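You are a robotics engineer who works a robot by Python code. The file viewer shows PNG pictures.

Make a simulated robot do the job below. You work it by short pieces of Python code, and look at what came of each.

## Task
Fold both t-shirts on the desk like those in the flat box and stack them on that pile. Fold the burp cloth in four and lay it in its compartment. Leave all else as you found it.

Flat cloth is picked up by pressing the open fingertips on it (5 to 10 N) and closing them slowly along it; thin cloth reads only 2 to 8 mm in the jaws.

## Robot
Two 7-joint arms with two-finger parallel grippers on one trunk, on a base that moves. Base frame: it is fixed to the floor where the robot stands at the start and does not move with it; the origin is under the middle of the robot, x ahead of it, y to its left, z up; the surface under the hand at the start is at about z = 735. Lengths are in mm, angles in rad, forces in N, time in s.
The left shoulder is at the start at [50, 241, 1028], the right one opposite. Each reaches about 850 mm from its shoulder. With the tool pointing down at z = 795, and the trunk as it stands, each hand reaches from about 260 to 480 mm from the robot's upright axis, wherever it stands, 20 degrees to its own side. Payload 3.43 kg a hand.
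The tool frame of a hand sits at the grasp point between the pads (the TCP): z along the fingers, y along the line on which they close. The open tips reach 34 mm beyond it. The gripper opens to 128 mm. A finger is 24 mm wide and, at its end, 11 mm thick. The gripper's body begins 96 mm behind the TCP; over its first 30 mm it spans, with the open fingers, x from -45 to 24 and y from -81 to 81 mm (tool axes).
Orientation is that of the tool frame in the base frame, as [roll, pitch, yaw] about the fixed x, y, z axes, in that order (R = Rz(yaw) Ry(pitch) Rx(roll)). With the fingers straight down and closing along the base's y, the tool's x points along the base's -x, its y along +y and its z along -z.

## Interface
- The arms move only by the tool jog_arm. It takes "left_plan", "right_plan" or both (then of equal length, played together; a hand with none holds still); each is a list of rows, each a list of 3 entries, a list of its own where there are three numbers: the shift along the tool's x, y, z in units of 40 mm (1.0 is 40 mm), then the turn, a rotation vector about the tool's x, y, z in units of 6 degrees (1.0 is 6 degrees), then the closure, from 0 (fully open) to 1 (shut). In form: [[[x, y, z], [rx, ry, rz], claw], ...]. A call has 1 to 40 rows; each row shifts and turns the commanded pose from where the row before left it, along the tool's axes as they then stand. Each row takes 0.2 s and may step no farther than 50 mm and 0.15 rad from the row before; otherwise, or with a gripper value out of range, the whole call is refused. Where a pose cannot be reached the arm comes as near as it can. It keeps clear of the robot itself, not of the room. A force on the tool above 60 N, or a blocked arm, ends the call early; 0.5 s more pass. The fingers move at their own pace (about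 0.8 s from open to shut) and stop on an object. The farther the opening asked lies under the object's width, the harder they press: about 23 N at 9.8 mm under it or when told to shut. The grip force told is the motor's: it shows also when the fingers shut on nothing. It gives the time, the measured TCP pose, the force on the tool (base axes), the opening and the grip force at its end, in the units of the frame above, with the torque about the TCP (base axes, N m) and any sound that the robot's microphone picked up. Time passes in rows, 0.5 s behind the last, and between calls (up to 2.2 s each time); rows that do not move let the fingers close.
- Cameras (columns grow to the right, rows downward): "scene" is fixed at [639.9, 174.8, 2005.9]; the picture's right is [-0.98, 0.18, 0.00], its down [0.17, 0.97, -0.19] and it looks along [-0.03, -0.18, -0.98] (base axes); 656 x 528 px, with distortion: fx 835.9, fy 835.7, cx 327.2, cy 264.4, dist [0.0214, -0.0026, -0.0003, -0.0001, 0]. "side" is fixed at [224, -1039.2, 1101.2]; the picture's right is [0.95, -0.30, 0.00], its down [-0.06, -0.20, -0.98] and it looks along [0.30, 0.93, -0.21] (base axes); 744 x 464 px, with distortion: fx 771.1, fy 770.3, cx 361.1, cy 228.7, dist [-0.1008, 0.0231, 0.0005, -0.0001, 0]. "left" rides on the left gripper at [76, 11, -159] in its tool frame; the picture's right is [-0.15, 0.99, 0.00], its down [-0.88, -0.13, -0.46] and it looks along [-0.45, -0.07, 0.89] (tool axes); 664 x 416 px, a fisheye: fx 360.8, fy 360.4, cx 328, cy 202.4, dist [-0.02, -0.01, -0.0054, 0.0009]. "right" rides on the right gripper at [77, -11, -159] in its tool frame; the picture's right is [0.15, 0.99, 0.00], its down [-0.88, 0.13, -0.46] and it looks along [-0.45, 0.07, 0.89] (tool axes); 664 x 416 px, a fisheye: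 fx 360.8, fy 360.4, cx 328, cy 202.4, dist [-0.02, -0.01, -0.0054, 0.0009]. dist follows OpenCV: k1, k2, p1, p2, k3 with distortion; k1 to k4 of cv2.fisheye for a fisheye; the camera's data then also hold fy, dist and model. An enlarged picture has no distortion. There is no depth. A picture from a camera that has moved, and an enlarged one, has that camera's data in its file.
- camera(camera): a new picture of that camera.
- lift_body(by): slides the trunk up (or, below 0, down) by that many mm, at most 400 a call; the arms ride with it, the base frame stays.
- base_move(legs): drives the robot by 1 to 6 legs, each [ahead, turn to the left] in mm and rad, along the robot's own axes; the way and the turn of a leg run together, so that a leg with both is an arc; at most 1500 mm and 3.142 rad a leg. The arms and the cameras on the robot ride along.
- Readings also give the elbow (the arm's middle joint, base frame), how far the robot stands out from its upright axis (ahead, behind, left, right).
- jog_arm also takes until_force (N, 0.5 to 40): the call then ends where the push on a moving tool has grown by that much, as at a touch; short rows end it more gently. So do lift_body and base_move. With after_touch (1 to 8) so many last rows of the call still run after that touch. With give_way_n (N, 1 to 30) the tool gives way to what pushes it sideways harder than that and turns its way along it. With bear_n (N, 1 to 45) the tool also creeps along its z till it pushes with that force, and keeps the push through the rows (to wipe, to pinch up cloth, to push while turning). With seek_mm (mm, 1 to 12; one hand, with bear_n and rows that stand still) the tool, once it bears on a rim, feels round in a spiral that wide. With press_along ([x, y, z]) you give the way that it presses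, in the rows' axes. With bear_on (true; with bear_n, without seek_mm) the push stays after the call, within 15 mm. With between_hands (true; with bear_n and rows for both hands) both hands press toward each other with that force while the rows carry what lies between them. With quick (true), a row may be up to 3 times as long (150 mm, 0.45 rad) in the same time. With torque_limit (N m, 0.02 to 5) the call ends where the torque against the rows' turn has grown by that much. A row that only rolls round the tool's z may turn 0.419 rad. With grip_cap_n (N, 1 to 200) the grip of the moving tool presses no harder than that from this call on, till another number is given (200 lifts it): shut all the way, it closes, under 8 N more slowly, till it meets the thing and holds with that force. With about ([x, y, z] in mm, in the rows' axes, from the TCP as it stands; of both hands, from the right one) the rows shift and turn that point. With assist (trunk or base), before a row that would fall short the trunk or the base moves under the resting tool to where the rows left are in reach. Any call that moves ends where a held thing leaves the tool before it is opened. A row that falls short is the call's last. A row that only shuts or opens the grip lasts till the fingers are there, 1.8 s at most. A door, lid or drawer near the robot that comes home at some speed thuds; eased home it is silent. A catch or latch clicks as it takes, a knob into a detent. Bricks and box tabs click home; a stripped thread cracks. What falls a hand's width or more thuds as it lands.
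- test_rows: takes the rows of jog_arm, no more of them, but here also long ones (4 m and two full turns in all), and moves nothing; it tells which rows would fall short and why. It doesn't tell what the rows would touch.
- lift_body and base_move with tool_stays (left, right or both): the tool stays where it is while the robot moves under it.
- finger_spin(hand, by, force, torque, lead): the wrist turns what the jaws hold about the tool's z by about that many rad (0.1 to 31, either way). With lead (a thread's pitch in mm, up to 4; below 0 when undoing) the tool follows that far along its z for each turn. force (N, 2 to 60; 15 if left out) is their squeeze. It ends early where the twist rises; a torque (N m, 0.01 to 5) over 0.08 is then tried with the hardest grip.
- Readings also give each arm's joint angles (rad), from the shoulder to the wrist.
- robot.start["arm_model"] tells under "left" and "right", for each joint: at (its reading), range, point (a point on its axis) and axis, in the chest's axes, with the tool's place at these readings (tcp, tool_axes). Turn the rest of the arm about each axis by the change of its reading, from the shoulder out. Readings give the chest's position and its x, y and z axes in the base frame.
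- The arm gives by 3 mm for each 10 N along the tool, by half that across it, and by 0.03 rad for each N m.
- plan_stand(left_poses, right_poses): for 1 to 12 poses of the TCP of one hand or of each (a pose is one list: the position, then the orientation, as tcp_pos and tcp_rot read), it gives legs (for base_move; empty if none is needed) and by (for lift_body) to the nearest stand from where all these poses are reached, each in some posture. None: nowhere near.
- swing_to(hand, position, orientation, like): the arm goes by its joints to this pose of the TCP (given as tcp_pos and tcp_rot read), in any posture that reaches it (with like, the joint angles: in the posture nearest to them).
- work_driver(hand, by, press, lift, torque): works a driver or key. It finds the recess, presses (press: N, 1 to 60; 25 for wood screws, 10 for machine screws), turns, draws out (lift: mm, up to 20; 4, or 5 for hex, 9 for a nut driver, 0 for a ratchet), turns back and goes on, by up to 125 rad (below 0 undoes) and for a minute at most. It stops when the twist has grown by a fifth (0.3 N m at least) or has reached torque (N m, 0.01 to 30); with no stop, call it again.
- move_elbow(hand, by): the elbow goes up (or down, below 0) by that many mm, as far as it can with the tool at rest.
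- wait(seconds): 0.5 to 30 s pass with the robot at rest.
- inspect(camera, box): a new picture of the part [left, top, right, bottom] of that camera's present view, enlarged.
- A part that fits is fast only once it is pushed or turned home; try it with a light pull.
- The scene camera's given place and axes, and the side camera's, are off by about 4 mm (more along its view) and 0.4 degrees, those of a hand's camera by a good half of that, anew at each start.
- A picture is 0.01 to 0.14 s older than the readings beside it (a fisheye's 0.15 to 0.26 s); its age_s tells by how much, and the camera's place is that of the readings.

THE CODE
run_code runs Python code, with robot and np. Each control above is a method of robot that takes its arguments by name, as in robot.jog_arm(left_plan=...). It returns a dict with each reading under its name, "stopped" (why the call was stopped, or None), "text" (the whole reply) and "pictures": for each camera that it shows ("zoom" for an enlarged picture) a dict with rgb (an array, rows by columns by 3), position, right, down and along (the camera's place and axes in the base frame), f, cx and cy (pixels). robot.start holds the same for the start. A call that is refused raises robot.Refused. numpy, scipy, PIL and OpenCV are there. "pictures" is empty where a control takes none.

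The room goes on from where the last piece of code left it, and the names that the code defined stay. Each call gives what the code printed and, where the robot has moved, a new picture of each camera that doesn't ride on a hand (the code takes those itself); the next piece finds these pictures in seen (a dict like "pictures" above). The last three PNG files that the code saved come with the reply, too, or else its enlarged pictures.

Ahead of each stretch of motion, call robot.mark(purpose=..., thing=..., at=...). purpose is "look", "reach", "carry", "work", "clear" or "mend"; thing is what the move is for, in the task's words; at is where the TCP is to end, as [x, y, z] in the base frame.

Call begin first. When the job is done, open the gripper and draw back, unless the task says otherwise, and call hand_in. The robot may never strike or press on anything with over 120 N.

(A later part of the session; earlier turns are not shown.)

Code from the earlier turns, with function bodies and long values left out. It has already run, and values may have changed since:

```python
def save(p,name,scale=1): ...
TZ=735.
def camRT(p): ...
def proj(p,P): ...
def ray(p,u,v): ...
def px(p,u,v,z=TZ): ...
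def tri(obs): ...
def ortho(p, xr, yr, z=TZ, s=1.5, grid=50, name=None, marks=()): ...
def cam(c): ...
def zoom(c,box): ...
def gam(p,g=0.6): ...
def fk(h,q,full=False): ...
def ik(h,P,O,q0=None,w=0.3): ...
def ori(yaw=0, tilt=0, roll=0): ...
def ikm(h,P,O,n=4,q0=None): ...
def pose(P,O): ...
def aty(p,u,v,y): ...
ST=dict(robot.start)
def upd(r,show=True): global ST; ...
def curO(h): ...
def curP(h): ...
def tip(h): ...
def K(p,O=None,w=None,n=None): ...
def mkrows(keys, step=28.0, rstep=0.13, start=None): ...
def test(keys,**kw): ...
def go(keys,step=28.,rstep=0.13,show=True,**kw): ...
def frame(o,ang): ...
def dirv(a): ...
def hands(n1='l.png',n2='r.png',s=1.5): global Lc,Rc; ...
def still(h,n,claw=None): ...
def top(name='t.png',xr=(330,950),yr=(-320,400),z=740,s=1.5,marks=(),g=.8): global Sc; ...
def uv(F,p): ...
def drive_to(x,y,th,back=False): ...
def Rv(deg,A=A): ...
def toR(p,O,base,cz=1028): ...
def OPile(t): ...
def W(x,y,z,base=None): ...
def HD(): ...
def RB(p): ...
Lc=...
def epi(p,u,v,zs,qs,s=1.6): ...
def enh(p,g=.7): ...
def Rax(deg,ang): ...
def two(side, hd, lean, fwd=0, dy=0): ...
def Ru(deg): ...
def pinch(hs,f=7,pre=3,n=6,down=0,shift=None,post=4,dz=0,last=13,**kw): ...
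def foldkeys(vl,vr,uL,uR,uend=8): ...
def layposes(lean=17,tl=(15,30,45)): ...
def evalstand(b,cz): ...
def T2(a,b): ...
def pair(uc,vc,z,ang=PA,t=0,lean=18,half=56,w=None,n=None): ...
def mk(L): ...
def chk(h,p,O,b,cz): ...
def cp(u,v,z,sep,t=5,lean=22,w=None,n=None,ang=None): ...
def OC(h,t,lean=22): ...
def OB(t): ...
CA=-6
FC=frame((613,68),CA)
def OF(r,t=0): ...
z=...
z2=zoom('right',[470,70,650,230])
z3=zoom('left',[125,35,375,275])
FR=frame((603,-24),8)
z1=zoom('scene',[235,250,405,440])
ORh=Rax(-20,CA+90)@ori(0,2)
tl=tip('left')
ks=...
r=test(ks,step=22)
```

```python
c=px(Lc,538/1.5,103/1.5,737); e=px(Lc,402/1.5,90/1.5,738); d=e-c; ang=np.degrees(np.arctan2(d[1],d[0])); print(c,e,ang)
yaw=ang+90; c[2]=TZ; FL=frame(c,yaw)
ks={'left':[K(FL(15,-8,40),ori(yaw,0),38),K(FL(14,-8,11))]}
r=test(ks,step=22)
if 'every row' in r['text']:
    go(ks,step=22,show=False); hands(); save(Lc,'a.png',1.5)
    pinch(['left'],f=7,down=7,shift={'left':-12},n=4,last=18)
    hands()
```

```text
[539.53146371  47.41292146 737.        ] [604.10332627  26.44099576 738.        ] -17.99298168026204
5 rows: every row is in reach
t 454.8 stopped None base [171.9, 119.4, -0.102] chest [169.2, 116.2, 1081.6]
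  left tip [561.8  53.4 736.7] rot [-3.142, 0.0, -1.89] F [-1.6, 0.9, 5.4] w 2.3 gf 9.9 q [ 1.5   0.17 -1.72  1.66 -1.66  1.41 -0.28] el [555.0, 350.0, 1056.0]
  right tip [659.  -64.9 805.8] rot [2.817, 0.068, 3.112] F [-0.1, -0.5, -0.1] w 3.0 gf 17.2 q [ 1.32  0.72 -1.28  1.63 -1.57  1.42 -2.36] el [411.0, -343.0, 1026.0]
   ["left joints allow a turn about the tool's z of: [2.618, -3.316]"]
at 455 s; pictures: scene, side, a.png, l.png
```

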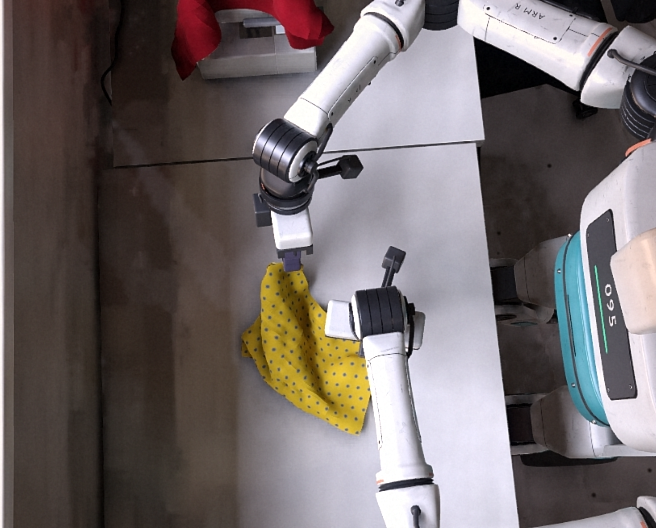

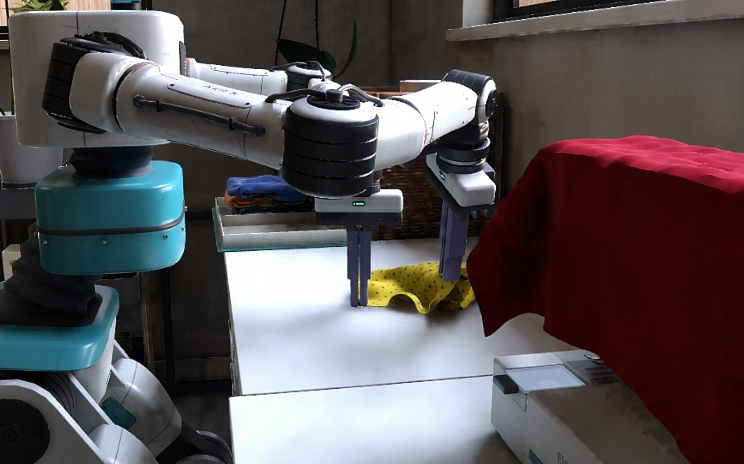

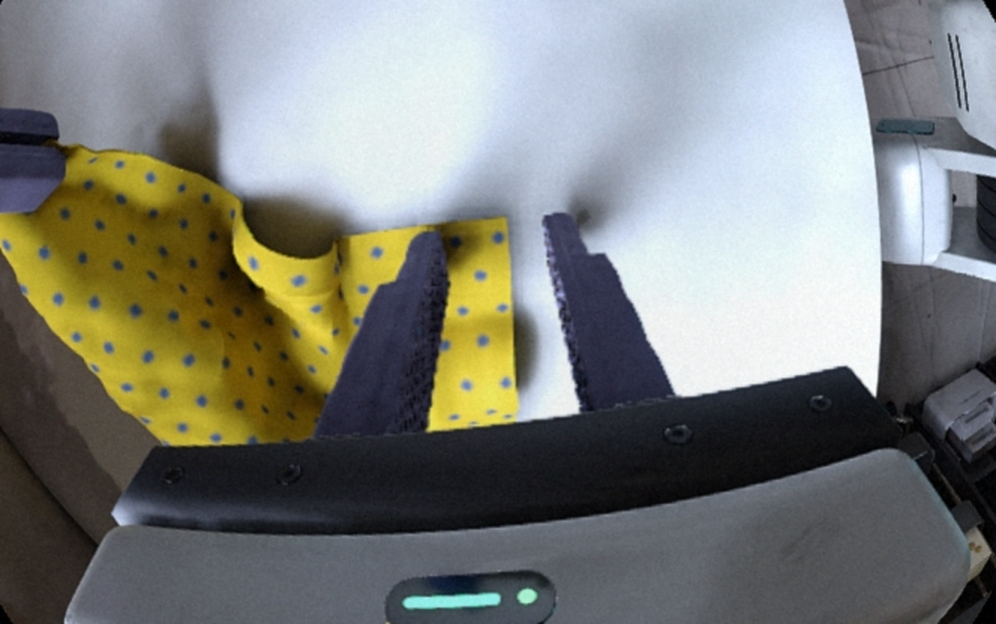

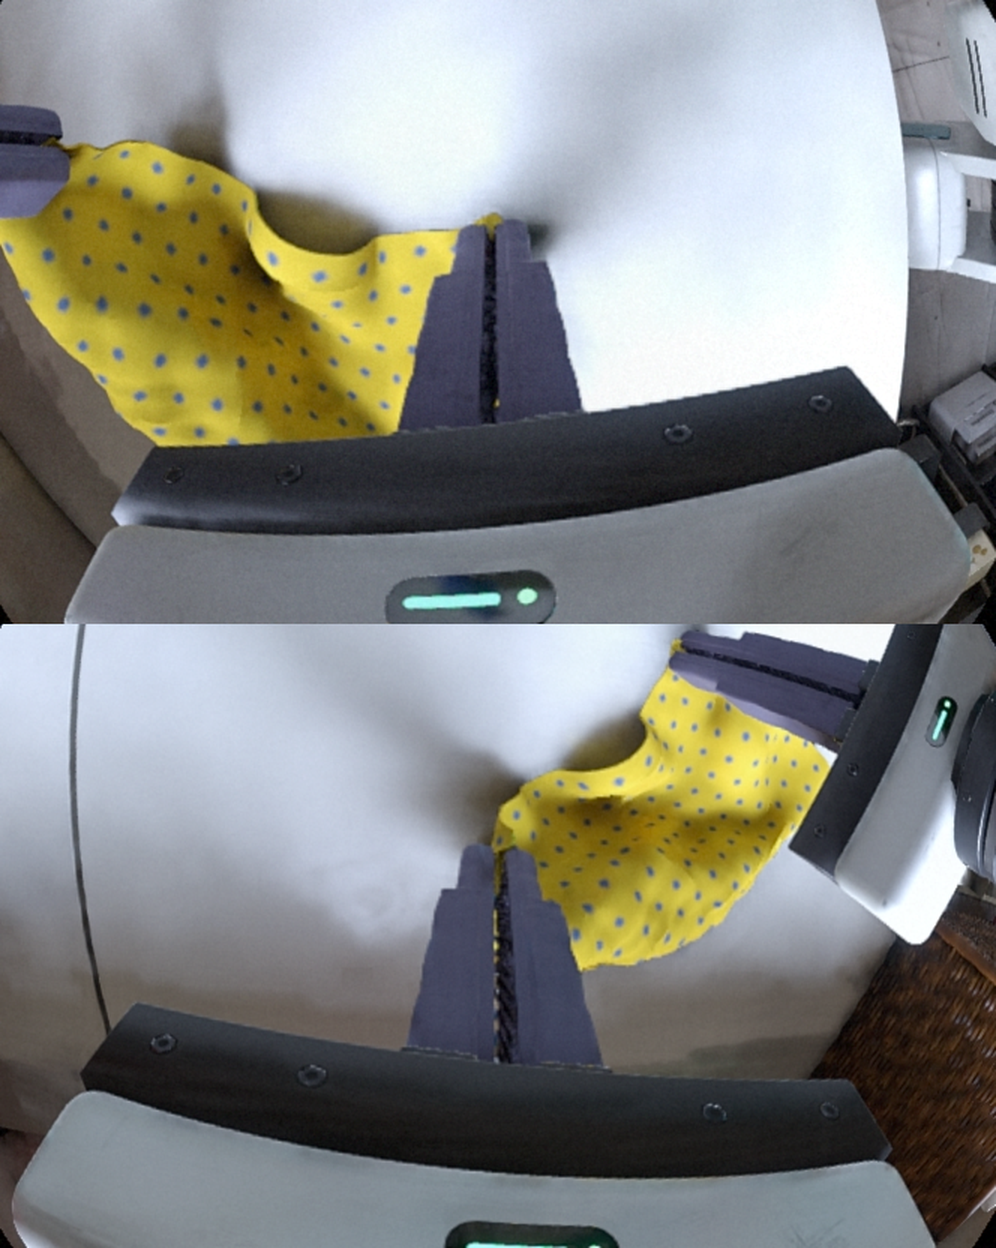

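```python
L=[cp(-22,0,220,205,t=4,lean=16),cp(-60,0,335,220,t=2)]
ks=mk(L)
ks['left']=[K([572,100,TZ+70],ori(45,0))]+ks['left']; ks['right']=[K([640,-62,TZ+115],ORh)]+ks['right']
ks['left'][1]['O']=Rax(-14,CA-90)@ori(8,4)
r=test(ks,step=26)
if 'every row' in r['text']:
    robot.mark(purpose='mend',thing='burp cloth, spread and fold in half again',at=list(map(float,FC(-60,125,365))))
    go(ks,step=26); hands(); z=zoom('side',[220,0,520,340]); save(gam(z,.7),'z.png',1.3)
```

```text
16 rows: every row is in reach
t 458.5 stopped None base [171.9, 119.4, -0.102] chest [170.1, 116.1, 1081.7]
  left tip [ 565.8  185.1 1067.1] rot [-2.754, 0.03, 3.058] F [0.5, -0.8, -2.2] w 1.8 gf 8.9 q [ 1.88  0.78 -1.16  1.83 -1.05  1.72 -1.88] el [486.0, 531.0, 1160.0]
  right tip [ 542.3  -36.4 1070.2] rot [2.756, 0.024, 3.028] F [-0.1, -0.4, -1.9] w 3.0 gf 16.4 q [ 1.76  0.72 -1.    1.81 -1.1   1.82 -1.85] el [408.0, -346.1, 1139.0]
   ["left joints allow a turn about the tool's z of: [1.222, -5.585]", "right joints allow a turn about the tool's z of: [5.585, -1.222]"]
at 459 s; pictures: scene, side, l.png, z.png
```

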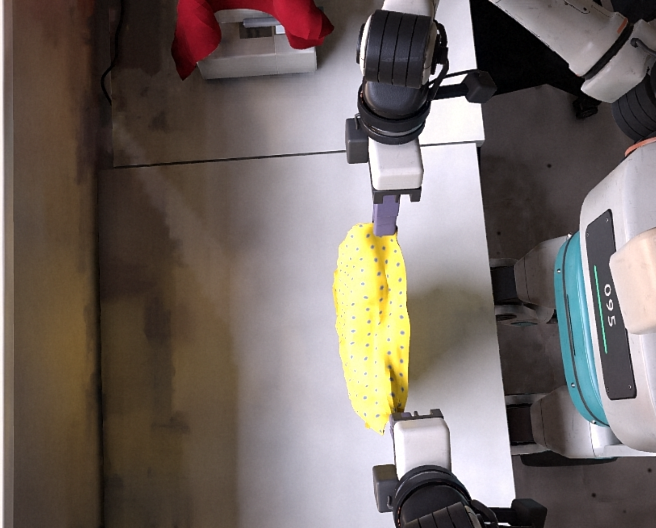

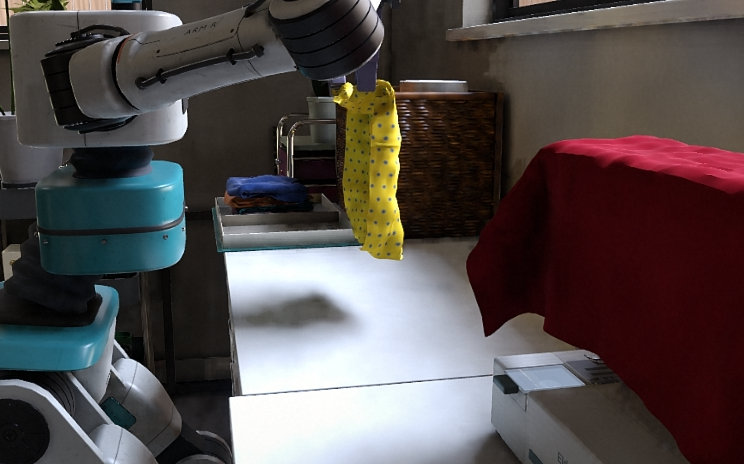

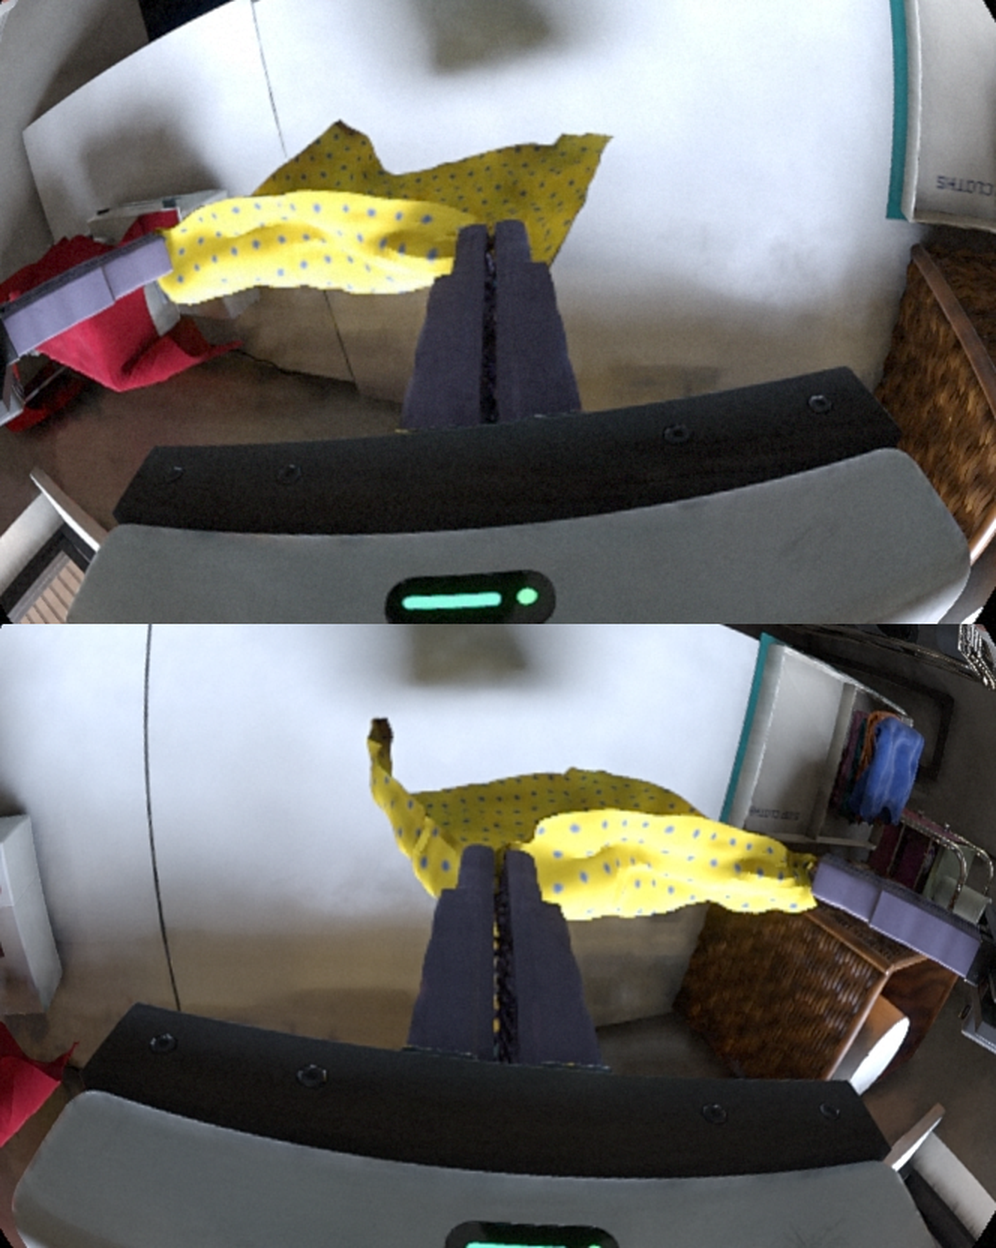

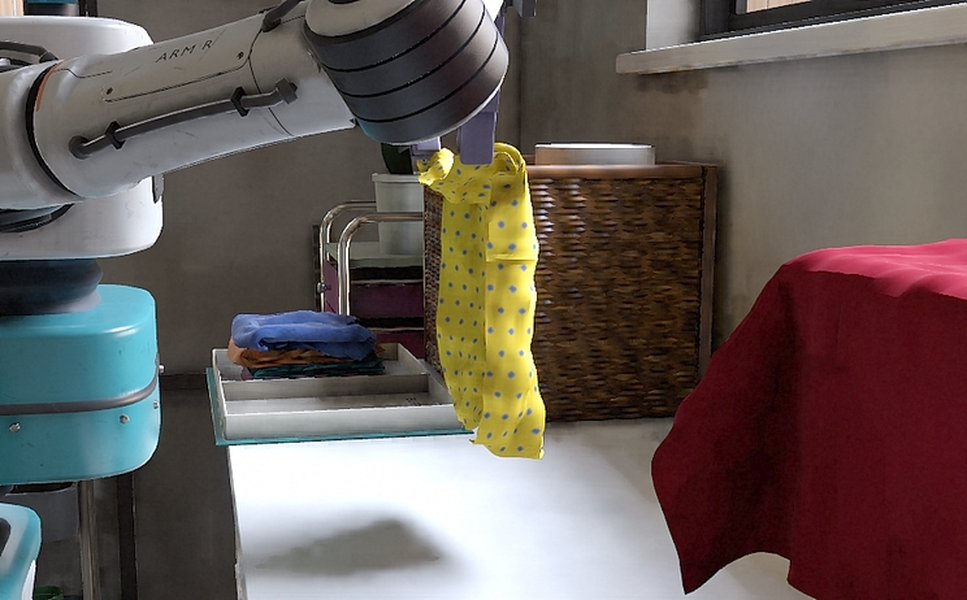

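```python
L=[cp(-100,0,305,230,t=-3),cp(-120,0,278,231,t=-7),cp(-108,0,252,231,t=-10),cp(-75,0,224,231,t=-12),cp(-25,0,183,231,t=-12),cp(35,0,138,231,t=-10),cp(90,0,104,231,t=-5)]
r=test(mk(L),step=22)
if 'every row' in r['text']:
    go(mk(L),step=22); hands(); zs=zoom('scene',[240,220,440,480]); ortho(gam(zs,1.1),(470,760),(-120,260),737,2.6,25,'a.png')
    z=zoom('side',[290,170,510,370]); save(gam(z,.8),'z.png',1.2)
```

```text
19 rows: every row is in reach
t 465.6 stopped None base [171.9, 119.4, -0.102] chest [169.5, 116.2, 1080.6]
  left tip [714.3 172.8 838.9] rot [-2.756, -0.082, 3.0] F [0.3, 0.3, -1.2] w 1.8 gf 9.0 q [ 1.49  0.58 -1.41  1.3  -1.32  1.48 -2.45] el [530.0, 474.0, 1062.0]
  right tip [691.2 -56.  839.3] rot [2.751, -0.073, 3.07] F [-0.5, 1.0, -1.0] w 3.0 gf 17.1 q [ 1.39  0.56 -1.24  1.3  -1.43  1.56 -2.44] el [445.0, -307.0, 1038.0]
   ["left joints allow a turn about the tool's z of: [0.524, -5.585]", "right joints allow a turn about the tool's z of: [5.411, -0.524]"]
at 466 s; pictures: scene, side, l.png, a.png, z.png
```

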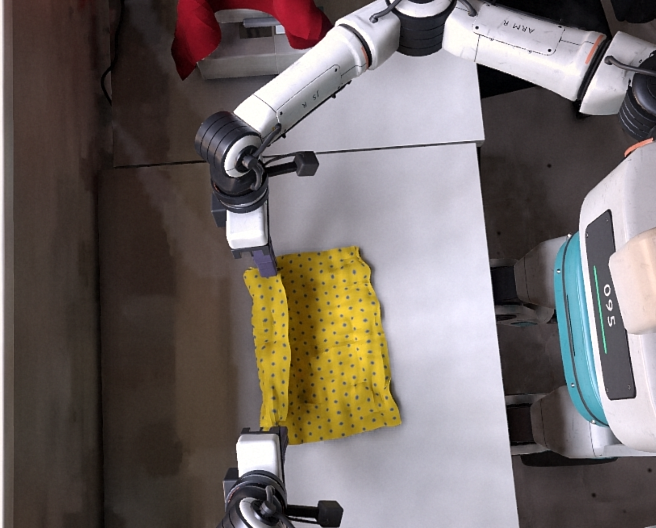

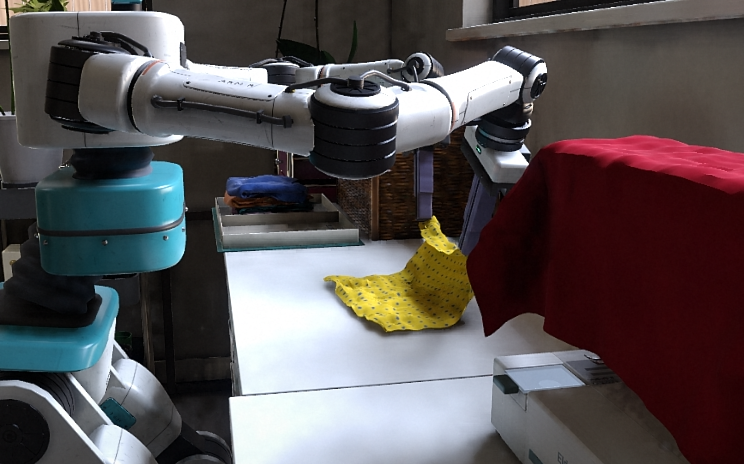

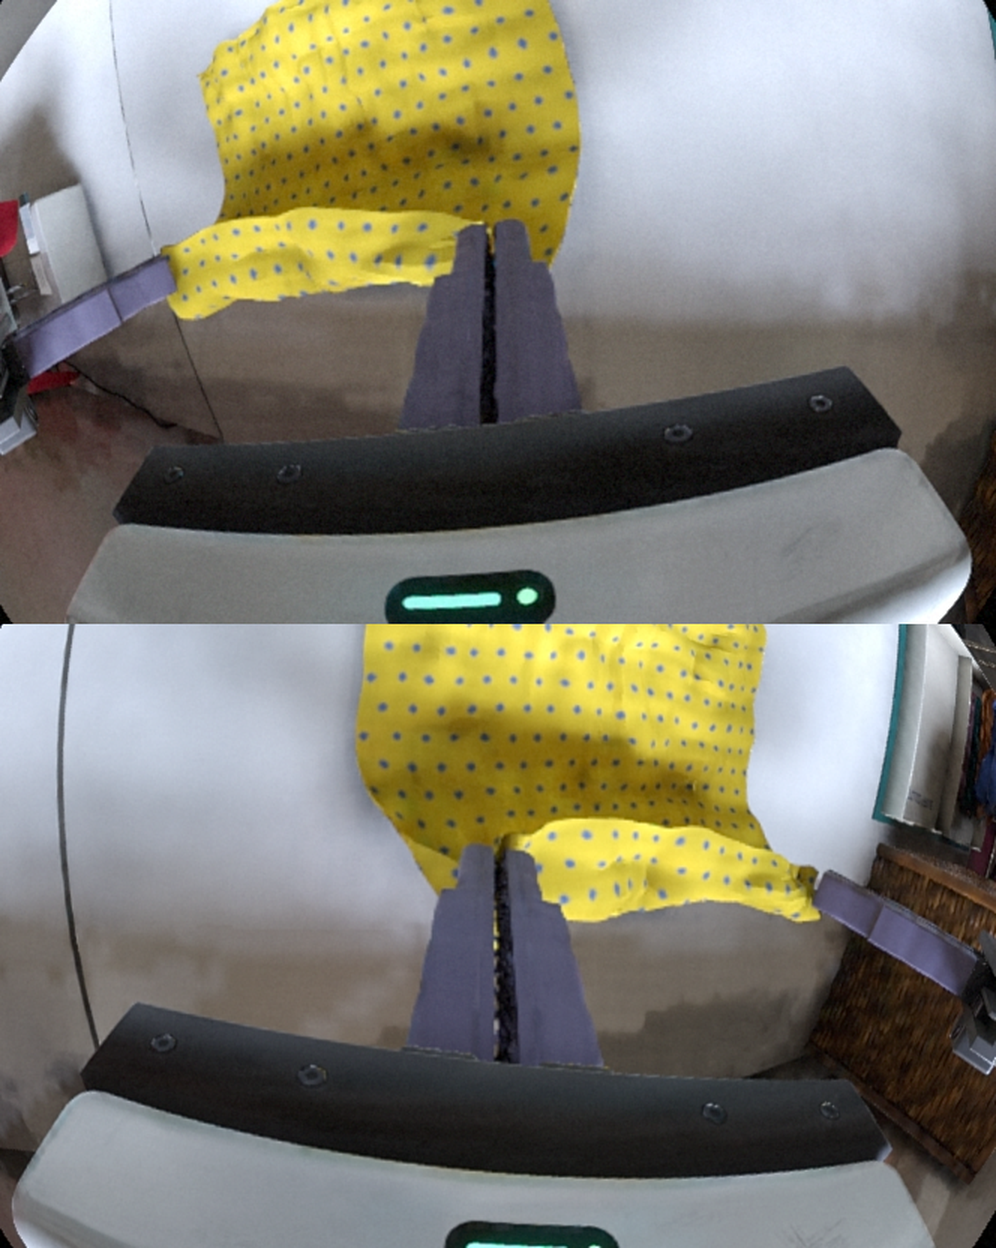

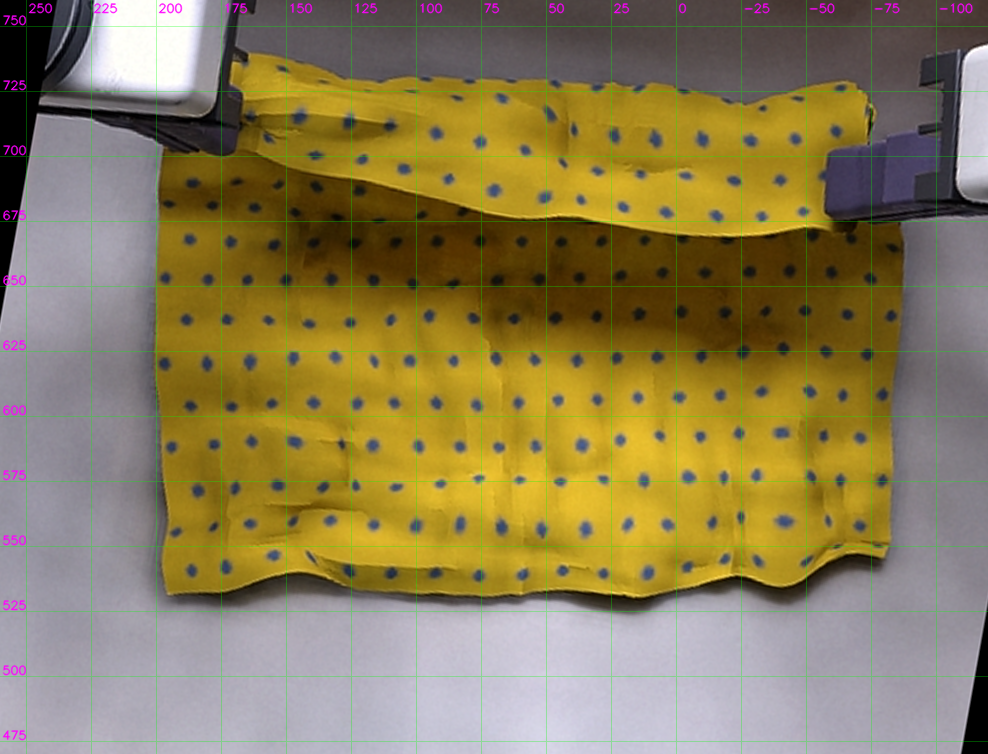

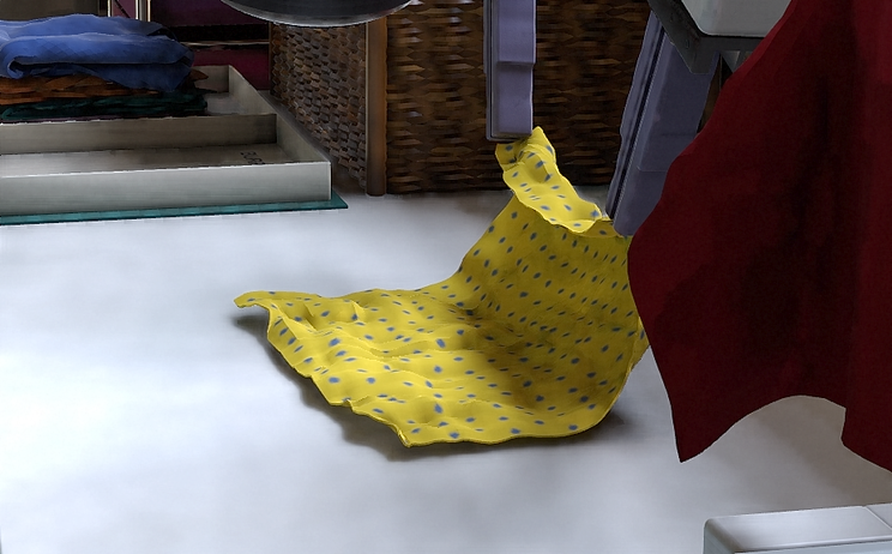

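```python
CA=1; FC=frame((540,53),CA)
print(uv(FC,tip('left')),uv(FC,tip('right')))
ks={'left':[K(FC(125,117,112),OC('left',2)),K(FC(68,117,86),OC('left',5)),K(FC(30,117,48),OC('left',4)),K(FC(13,117,15),OC('left',2))],
    'right':[K(FC(118,-112,112),OC('right',2)),K(FC(68,-113,86),OC('right',5)),K(FC(33,-114,48),OC('right',4)),K(FC(17,-114,15),OC('right',2))]}
r=test(ks,step=20)
if 'every row' in r['text']:
    go(ks,step=20); hands(); zs=zoom('scene',[240,220,440,480]); ortho(gam(zs,1.1),(470,760),(-120,260),737,2.6,25,'a.png')
```

```text
[176.4 116.7] [ 149.3 -111.6]
12 rows: every row is in reach
t 468.8 stopped None base [171.9, 119.4, -0.102] chest [169.8, 116.1, 1081.7]
  left tip [551.8 170.9 749. ] rot [-2.758, 0.04, -3.108] F [1.3, 0.6, -1.6] w 1.8 gf 8.6 q [ 1.3   0.92 -1.57  2.19 -1.81  1.11 -1.73] el [466.0, 562.0, 1027.0]
  right tip [559.7 -60.6 750.4] rot [2.761, 0.033, -3.138] F [-1.1, -0.8, 0.1] w 3.0 gf 17.2 q [ 1.12  0.93 -1.29  1.98 -1.63  1.28 -2.28] el [350.0, -384.0, 999.0]
   ["left joints allow a turn about the tool's z of: [1.222, -5.061]", "right joints allow a turn about the tool's z of: [5.236, -0.698]"]
at 469 s; pictures: scene, side, l.png, a.png
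```

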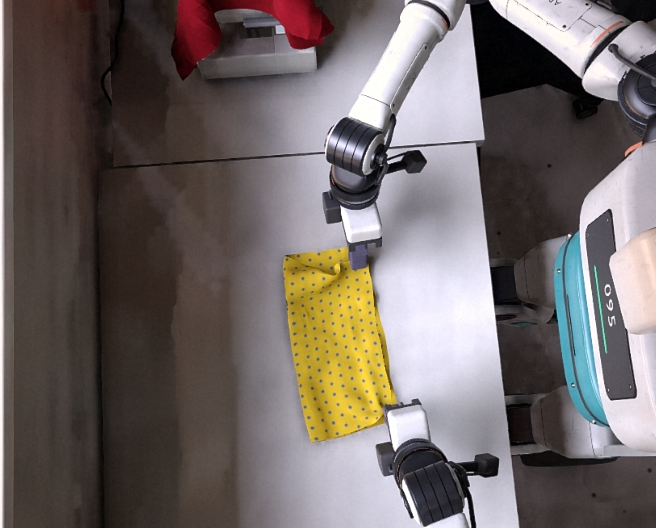

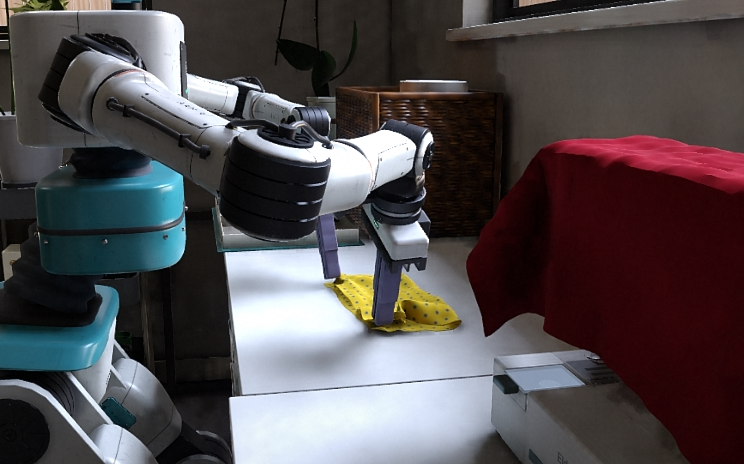

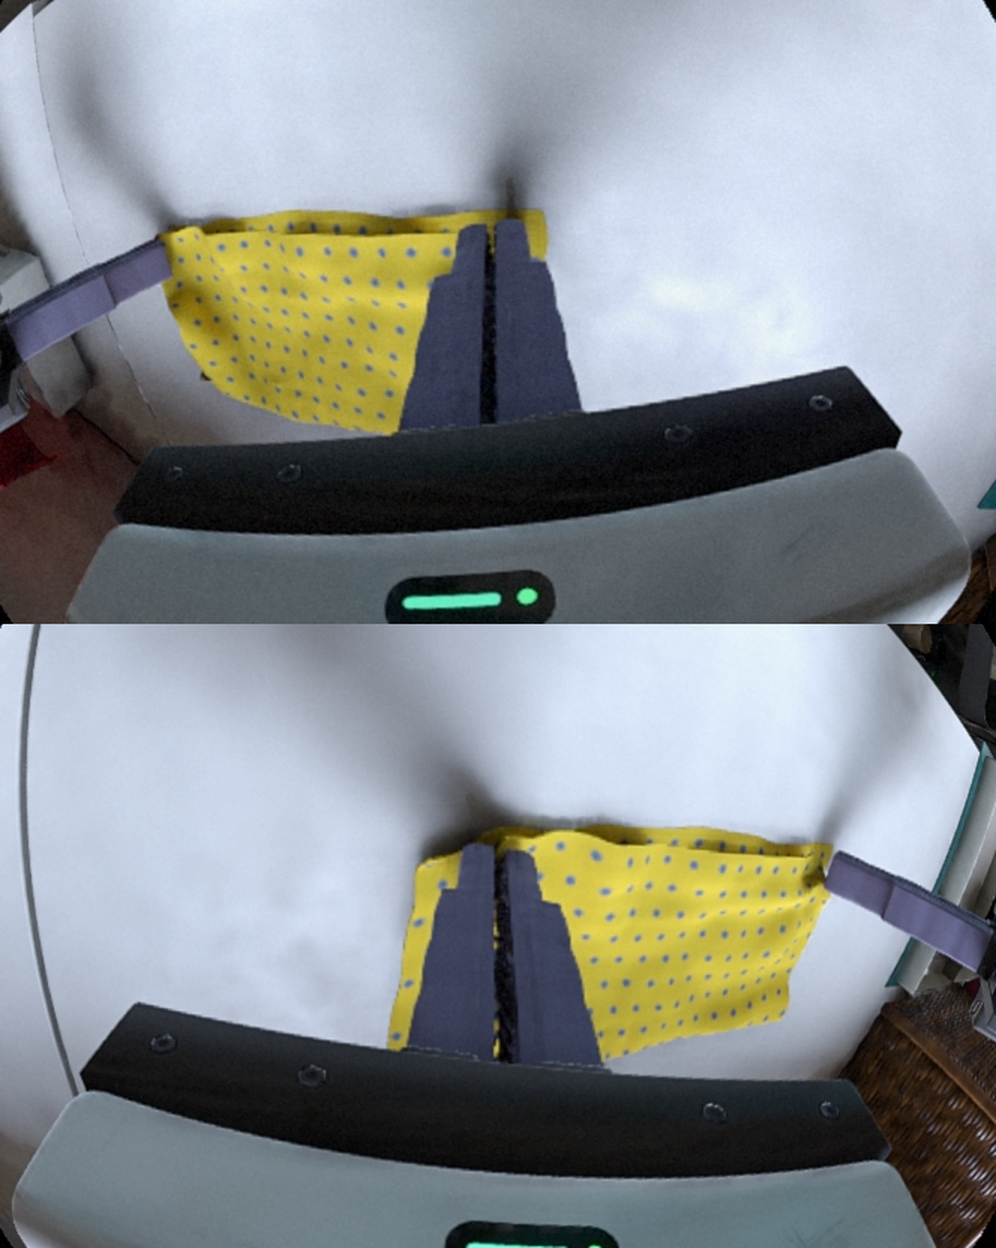

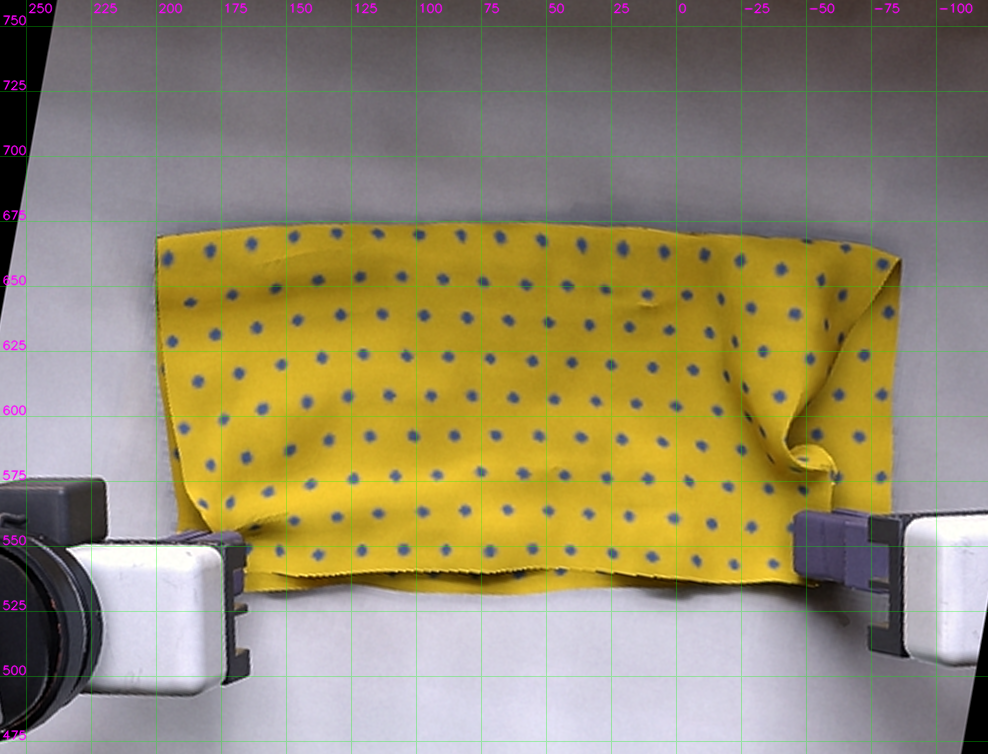

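```python
ks={'left':[K(FC(8,118,12),OC('left',0,12)),K(FC(8,125,13),OC('left',0,2),20,3),K(FC(8,150,15),OC('left',0,0)),K(FC(20,175,70),OC('left',3,10),36)],
    'right':[K(FC(15,-116,12),OC('right',0,12)),K(FC(15,-123,12),OC('right',0,2),20,3),K(FC(15,-155,13),OC('right',0,0)),K(FC(25,-180,70),OC('right',3,10),36)]}
r=test(ks,step=14)
if 'every row' in r['text']:
    robot.mark(purpose='clear',thing='burp cloth corners',at=list(map(float,FC(20,181,104))))
    go(ks,step=14); hands(); zs=zoom('scene',[240,220,440,480]); ortho(gam(zs,1.1),(470,760),(-120,260),737,2.6,25,'a.png')
    z=zoom('side',[300,220,500,380]); save(gam(z,.8),'z.png',1.2)
```

```text
13 rows: every row is in reach
t 472.1 stopped None base [171.9, 119.4, -0.102] chest [169.7, 116.2, 1081.4]
  left tip [557.6 228.5 805.4] rot [-2.974, 0.047, -3.122] F [0.3, -0.8, -2.2] w 36.3 gf 0.1 q [ 1.48  0.93 -1.51  2.22 -1.64  1.42 -1.74] el [470.0, 565.0, 1065.0]
  right tip [ 568.5 -127.3  805.2] rot [2.964, 0.047, -3.128] F [-0.6, -0.4, -0.7] w 35.9 gf 0.0 q [ 1.32  0.97 -1.3   1.99 -1.6   1.52 -2.28] el [352.0, -393.0, 1039.0]
   ["left joints allow a turn about the tool's z of: [1.222, -4.712]", "right joints allow a turn about the tool's z of: [5.236, -0.698]"]
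at 472 s; pictures: scene, side, l.png, a.png, z.png
```

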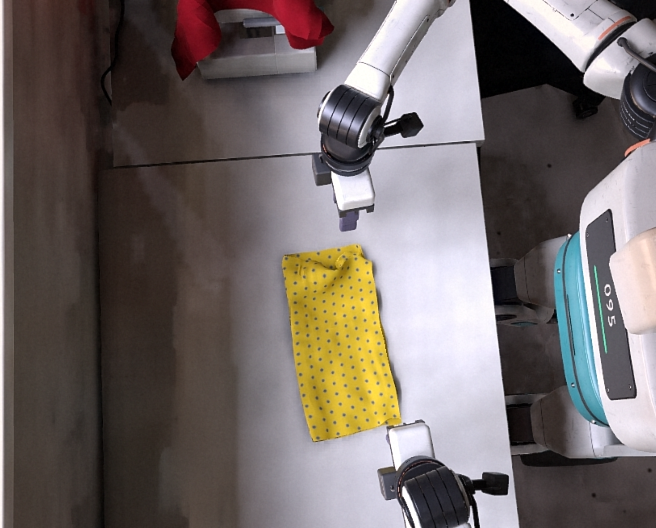

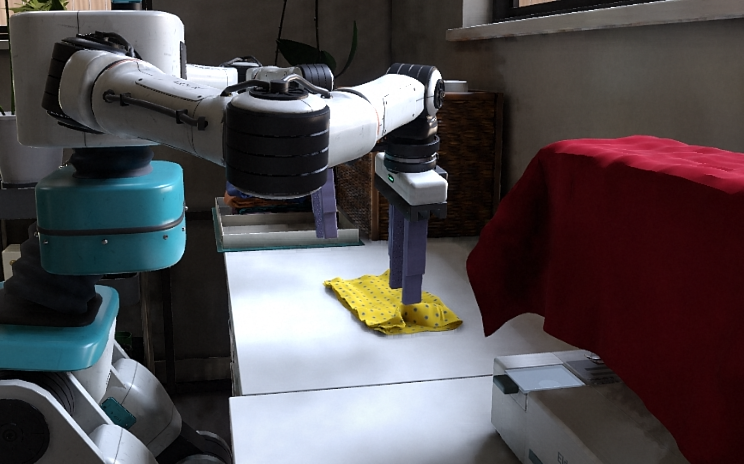

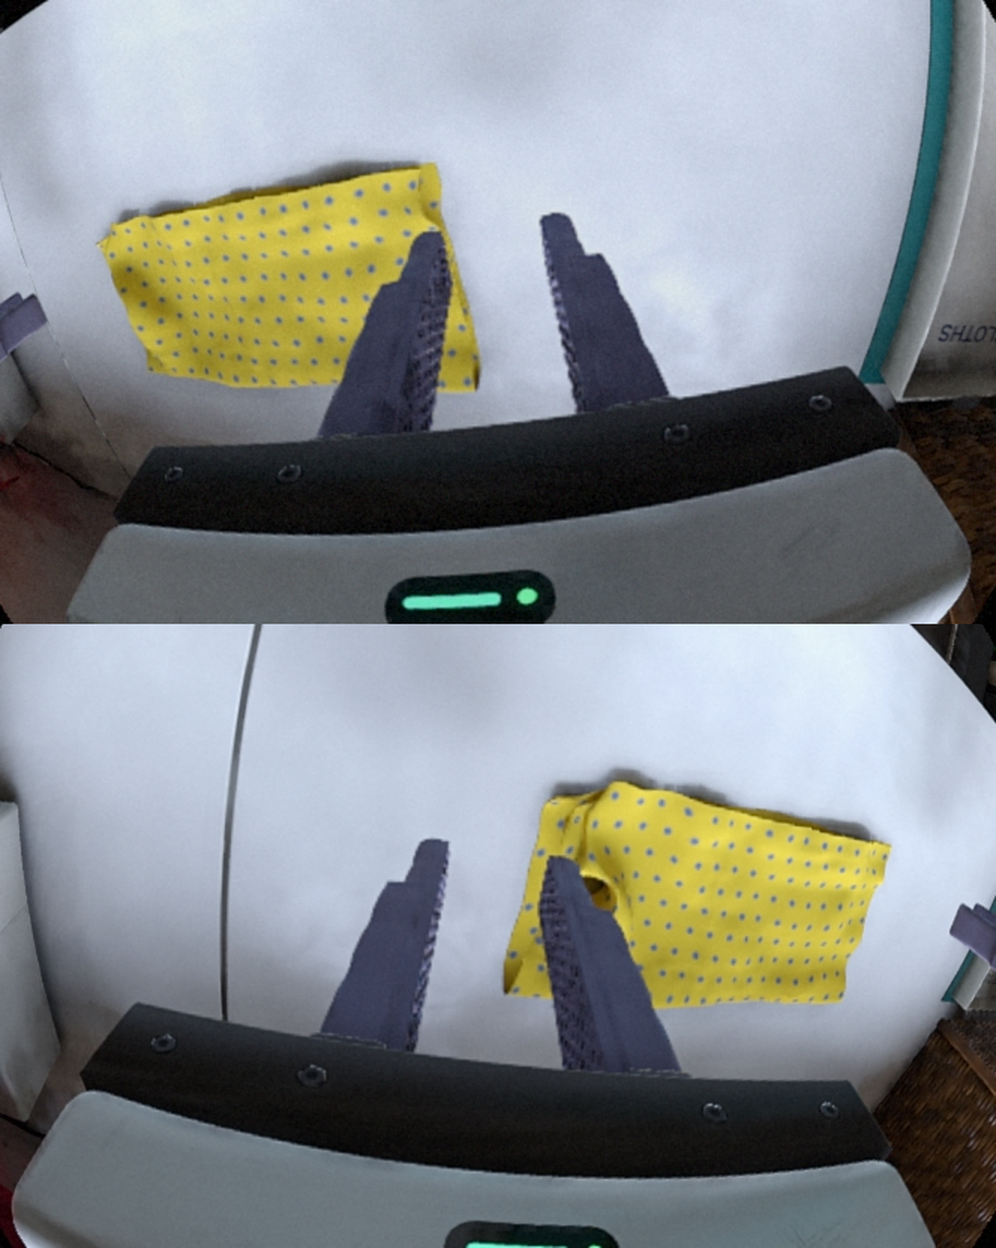

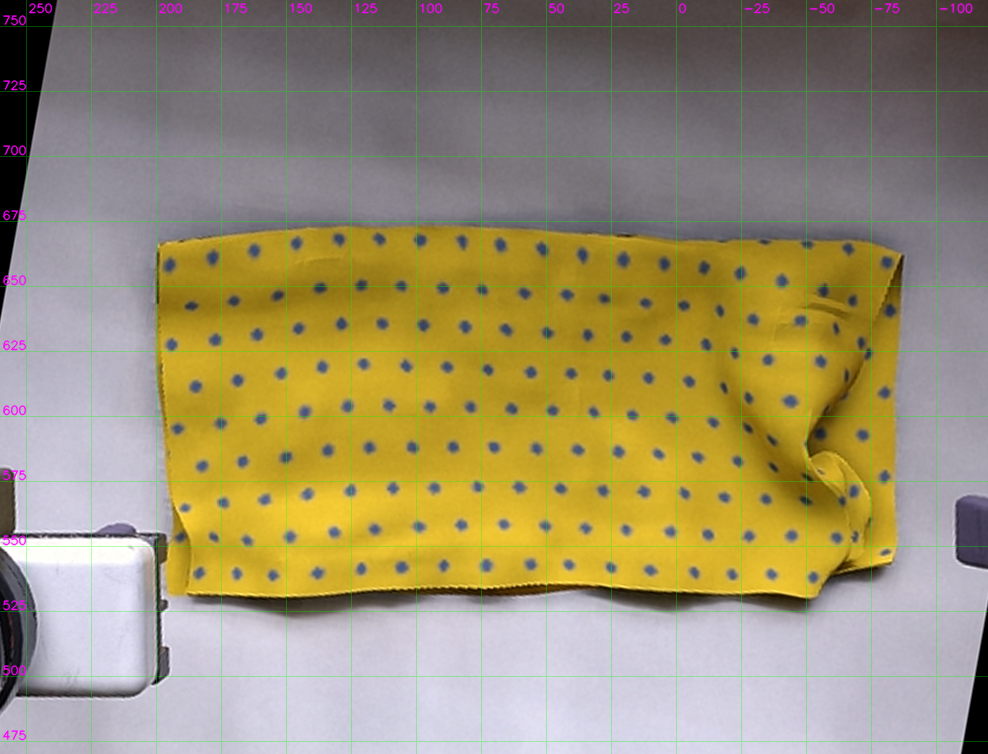

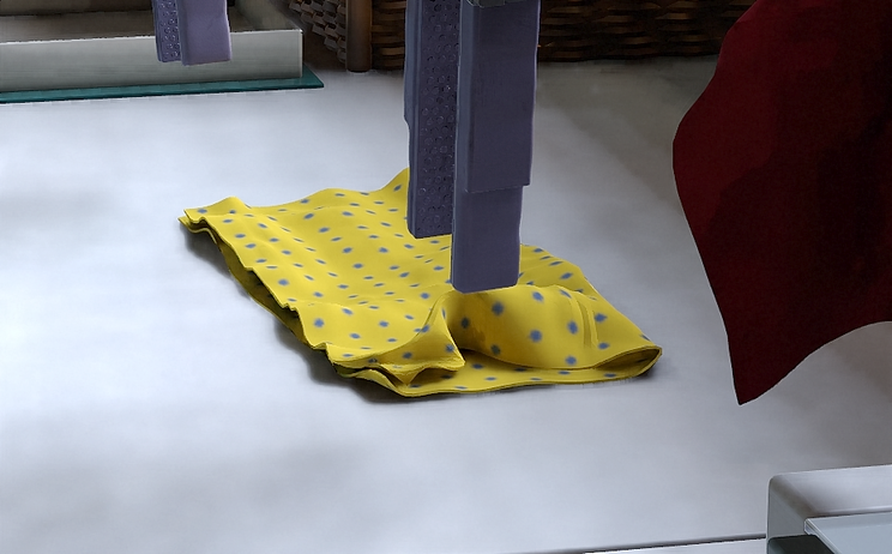

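```python
OH=two('left',CA,20)
OS=Rax(-10,CA+90)@ori(CA,-12)
ks={'left':[K(FC(60,80,62),Rax(-15,CA-90)@ori(55,0),80),K(FC(72,25,36),OH,88),K(FC(72,20,6.5))],
    'right':[K(FC(80,-135,62),OS,20),K(FC(112,-108,42),OS,12),K(FC(112,-106,13))]}
k2={'right':[K(FC(75,-110,9)),K(FC(40,-117,8)),K(FC(12,-128,9)),K(FC(-10,-145,14)),K(FC(-10,-160,60))]}
r=test(ks,step=22)
if 'every row' in r['text']:
    robot.mark(purpose='work',thing='burp cloth, smooth the ruck',at=list(map(float,FC(-10,-150,48))))
    go(ks,step=22); go(k2,step=14)
    hands(); zs=zoom('scene',[240,220,440,480]); ortho(gam(zs,1.1),(470,760),(-120,260),737,2.6,25,'a.png')
    z=zoom('side',[300,220,500,380]); save(gam(z,.8),'z.png',1.2)
```

```text
15 rows: every row is in reach
t 475.9 stopped None base [171.9, 119.4, -0.102] chest [169.7, 116.1, 1081.7]
  left tip [611.3  73.2 742.2] rot [3.142, -0.353, -1.55] F [1.3, 0.4, -0.3] w 88.1 gf 0.0 q [ 1.31  0.52 -1.53  1.77 -1.74  1.19 -0.2 ] el [529.0, 456.0, 1012.0]
  right tip [654.1 -51.  747.7] rot [2.967, -0.208, -3.089] F [-1.4, -0.9, -0.8] w 10.8 gf 0.1 q [ 1.33  0.41 -1.39  1.21 -1.54  1.63 -2.5 ] el [464.0, -266.0, 1015.0]
   ["left joints allow a turn about the tool's z of: [2.793, -3.665]", "right joints allow a turn about the tool's z of: [5.411, -0.349]"]
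t 479.6 stopped None base [171.9, 119.4, -0.102] chest [169.8, 116.1, 1081.7]
  left tip [611.4  73.2 742.2] rot [3.142, -0.353, -1.55] F [1.2, 0.4, -0.3] w 88.1 gf 0.1 q [ 1.31  0.52 -1.53  1.77 -1.74  1.19 -0.2 ] el [529.0, 456.0, 1012.0]
  right tip [ 532.6 -107.7  795. ] rot [2.967, -0.206, -3.089] F [-1.2, -0.1, -0.1] w 10.8 gf 0.0 q [ 1.31  0.84 -1.32  1.86 -1.45  1.67 -2.27] el [383.0, -369.0, 1029.0]
   ["right joints allow a turn about the tool's z of: [5.236, -0.698]"]
at 480 s; pictures: scene, side, l.png, a.png, z.png
```

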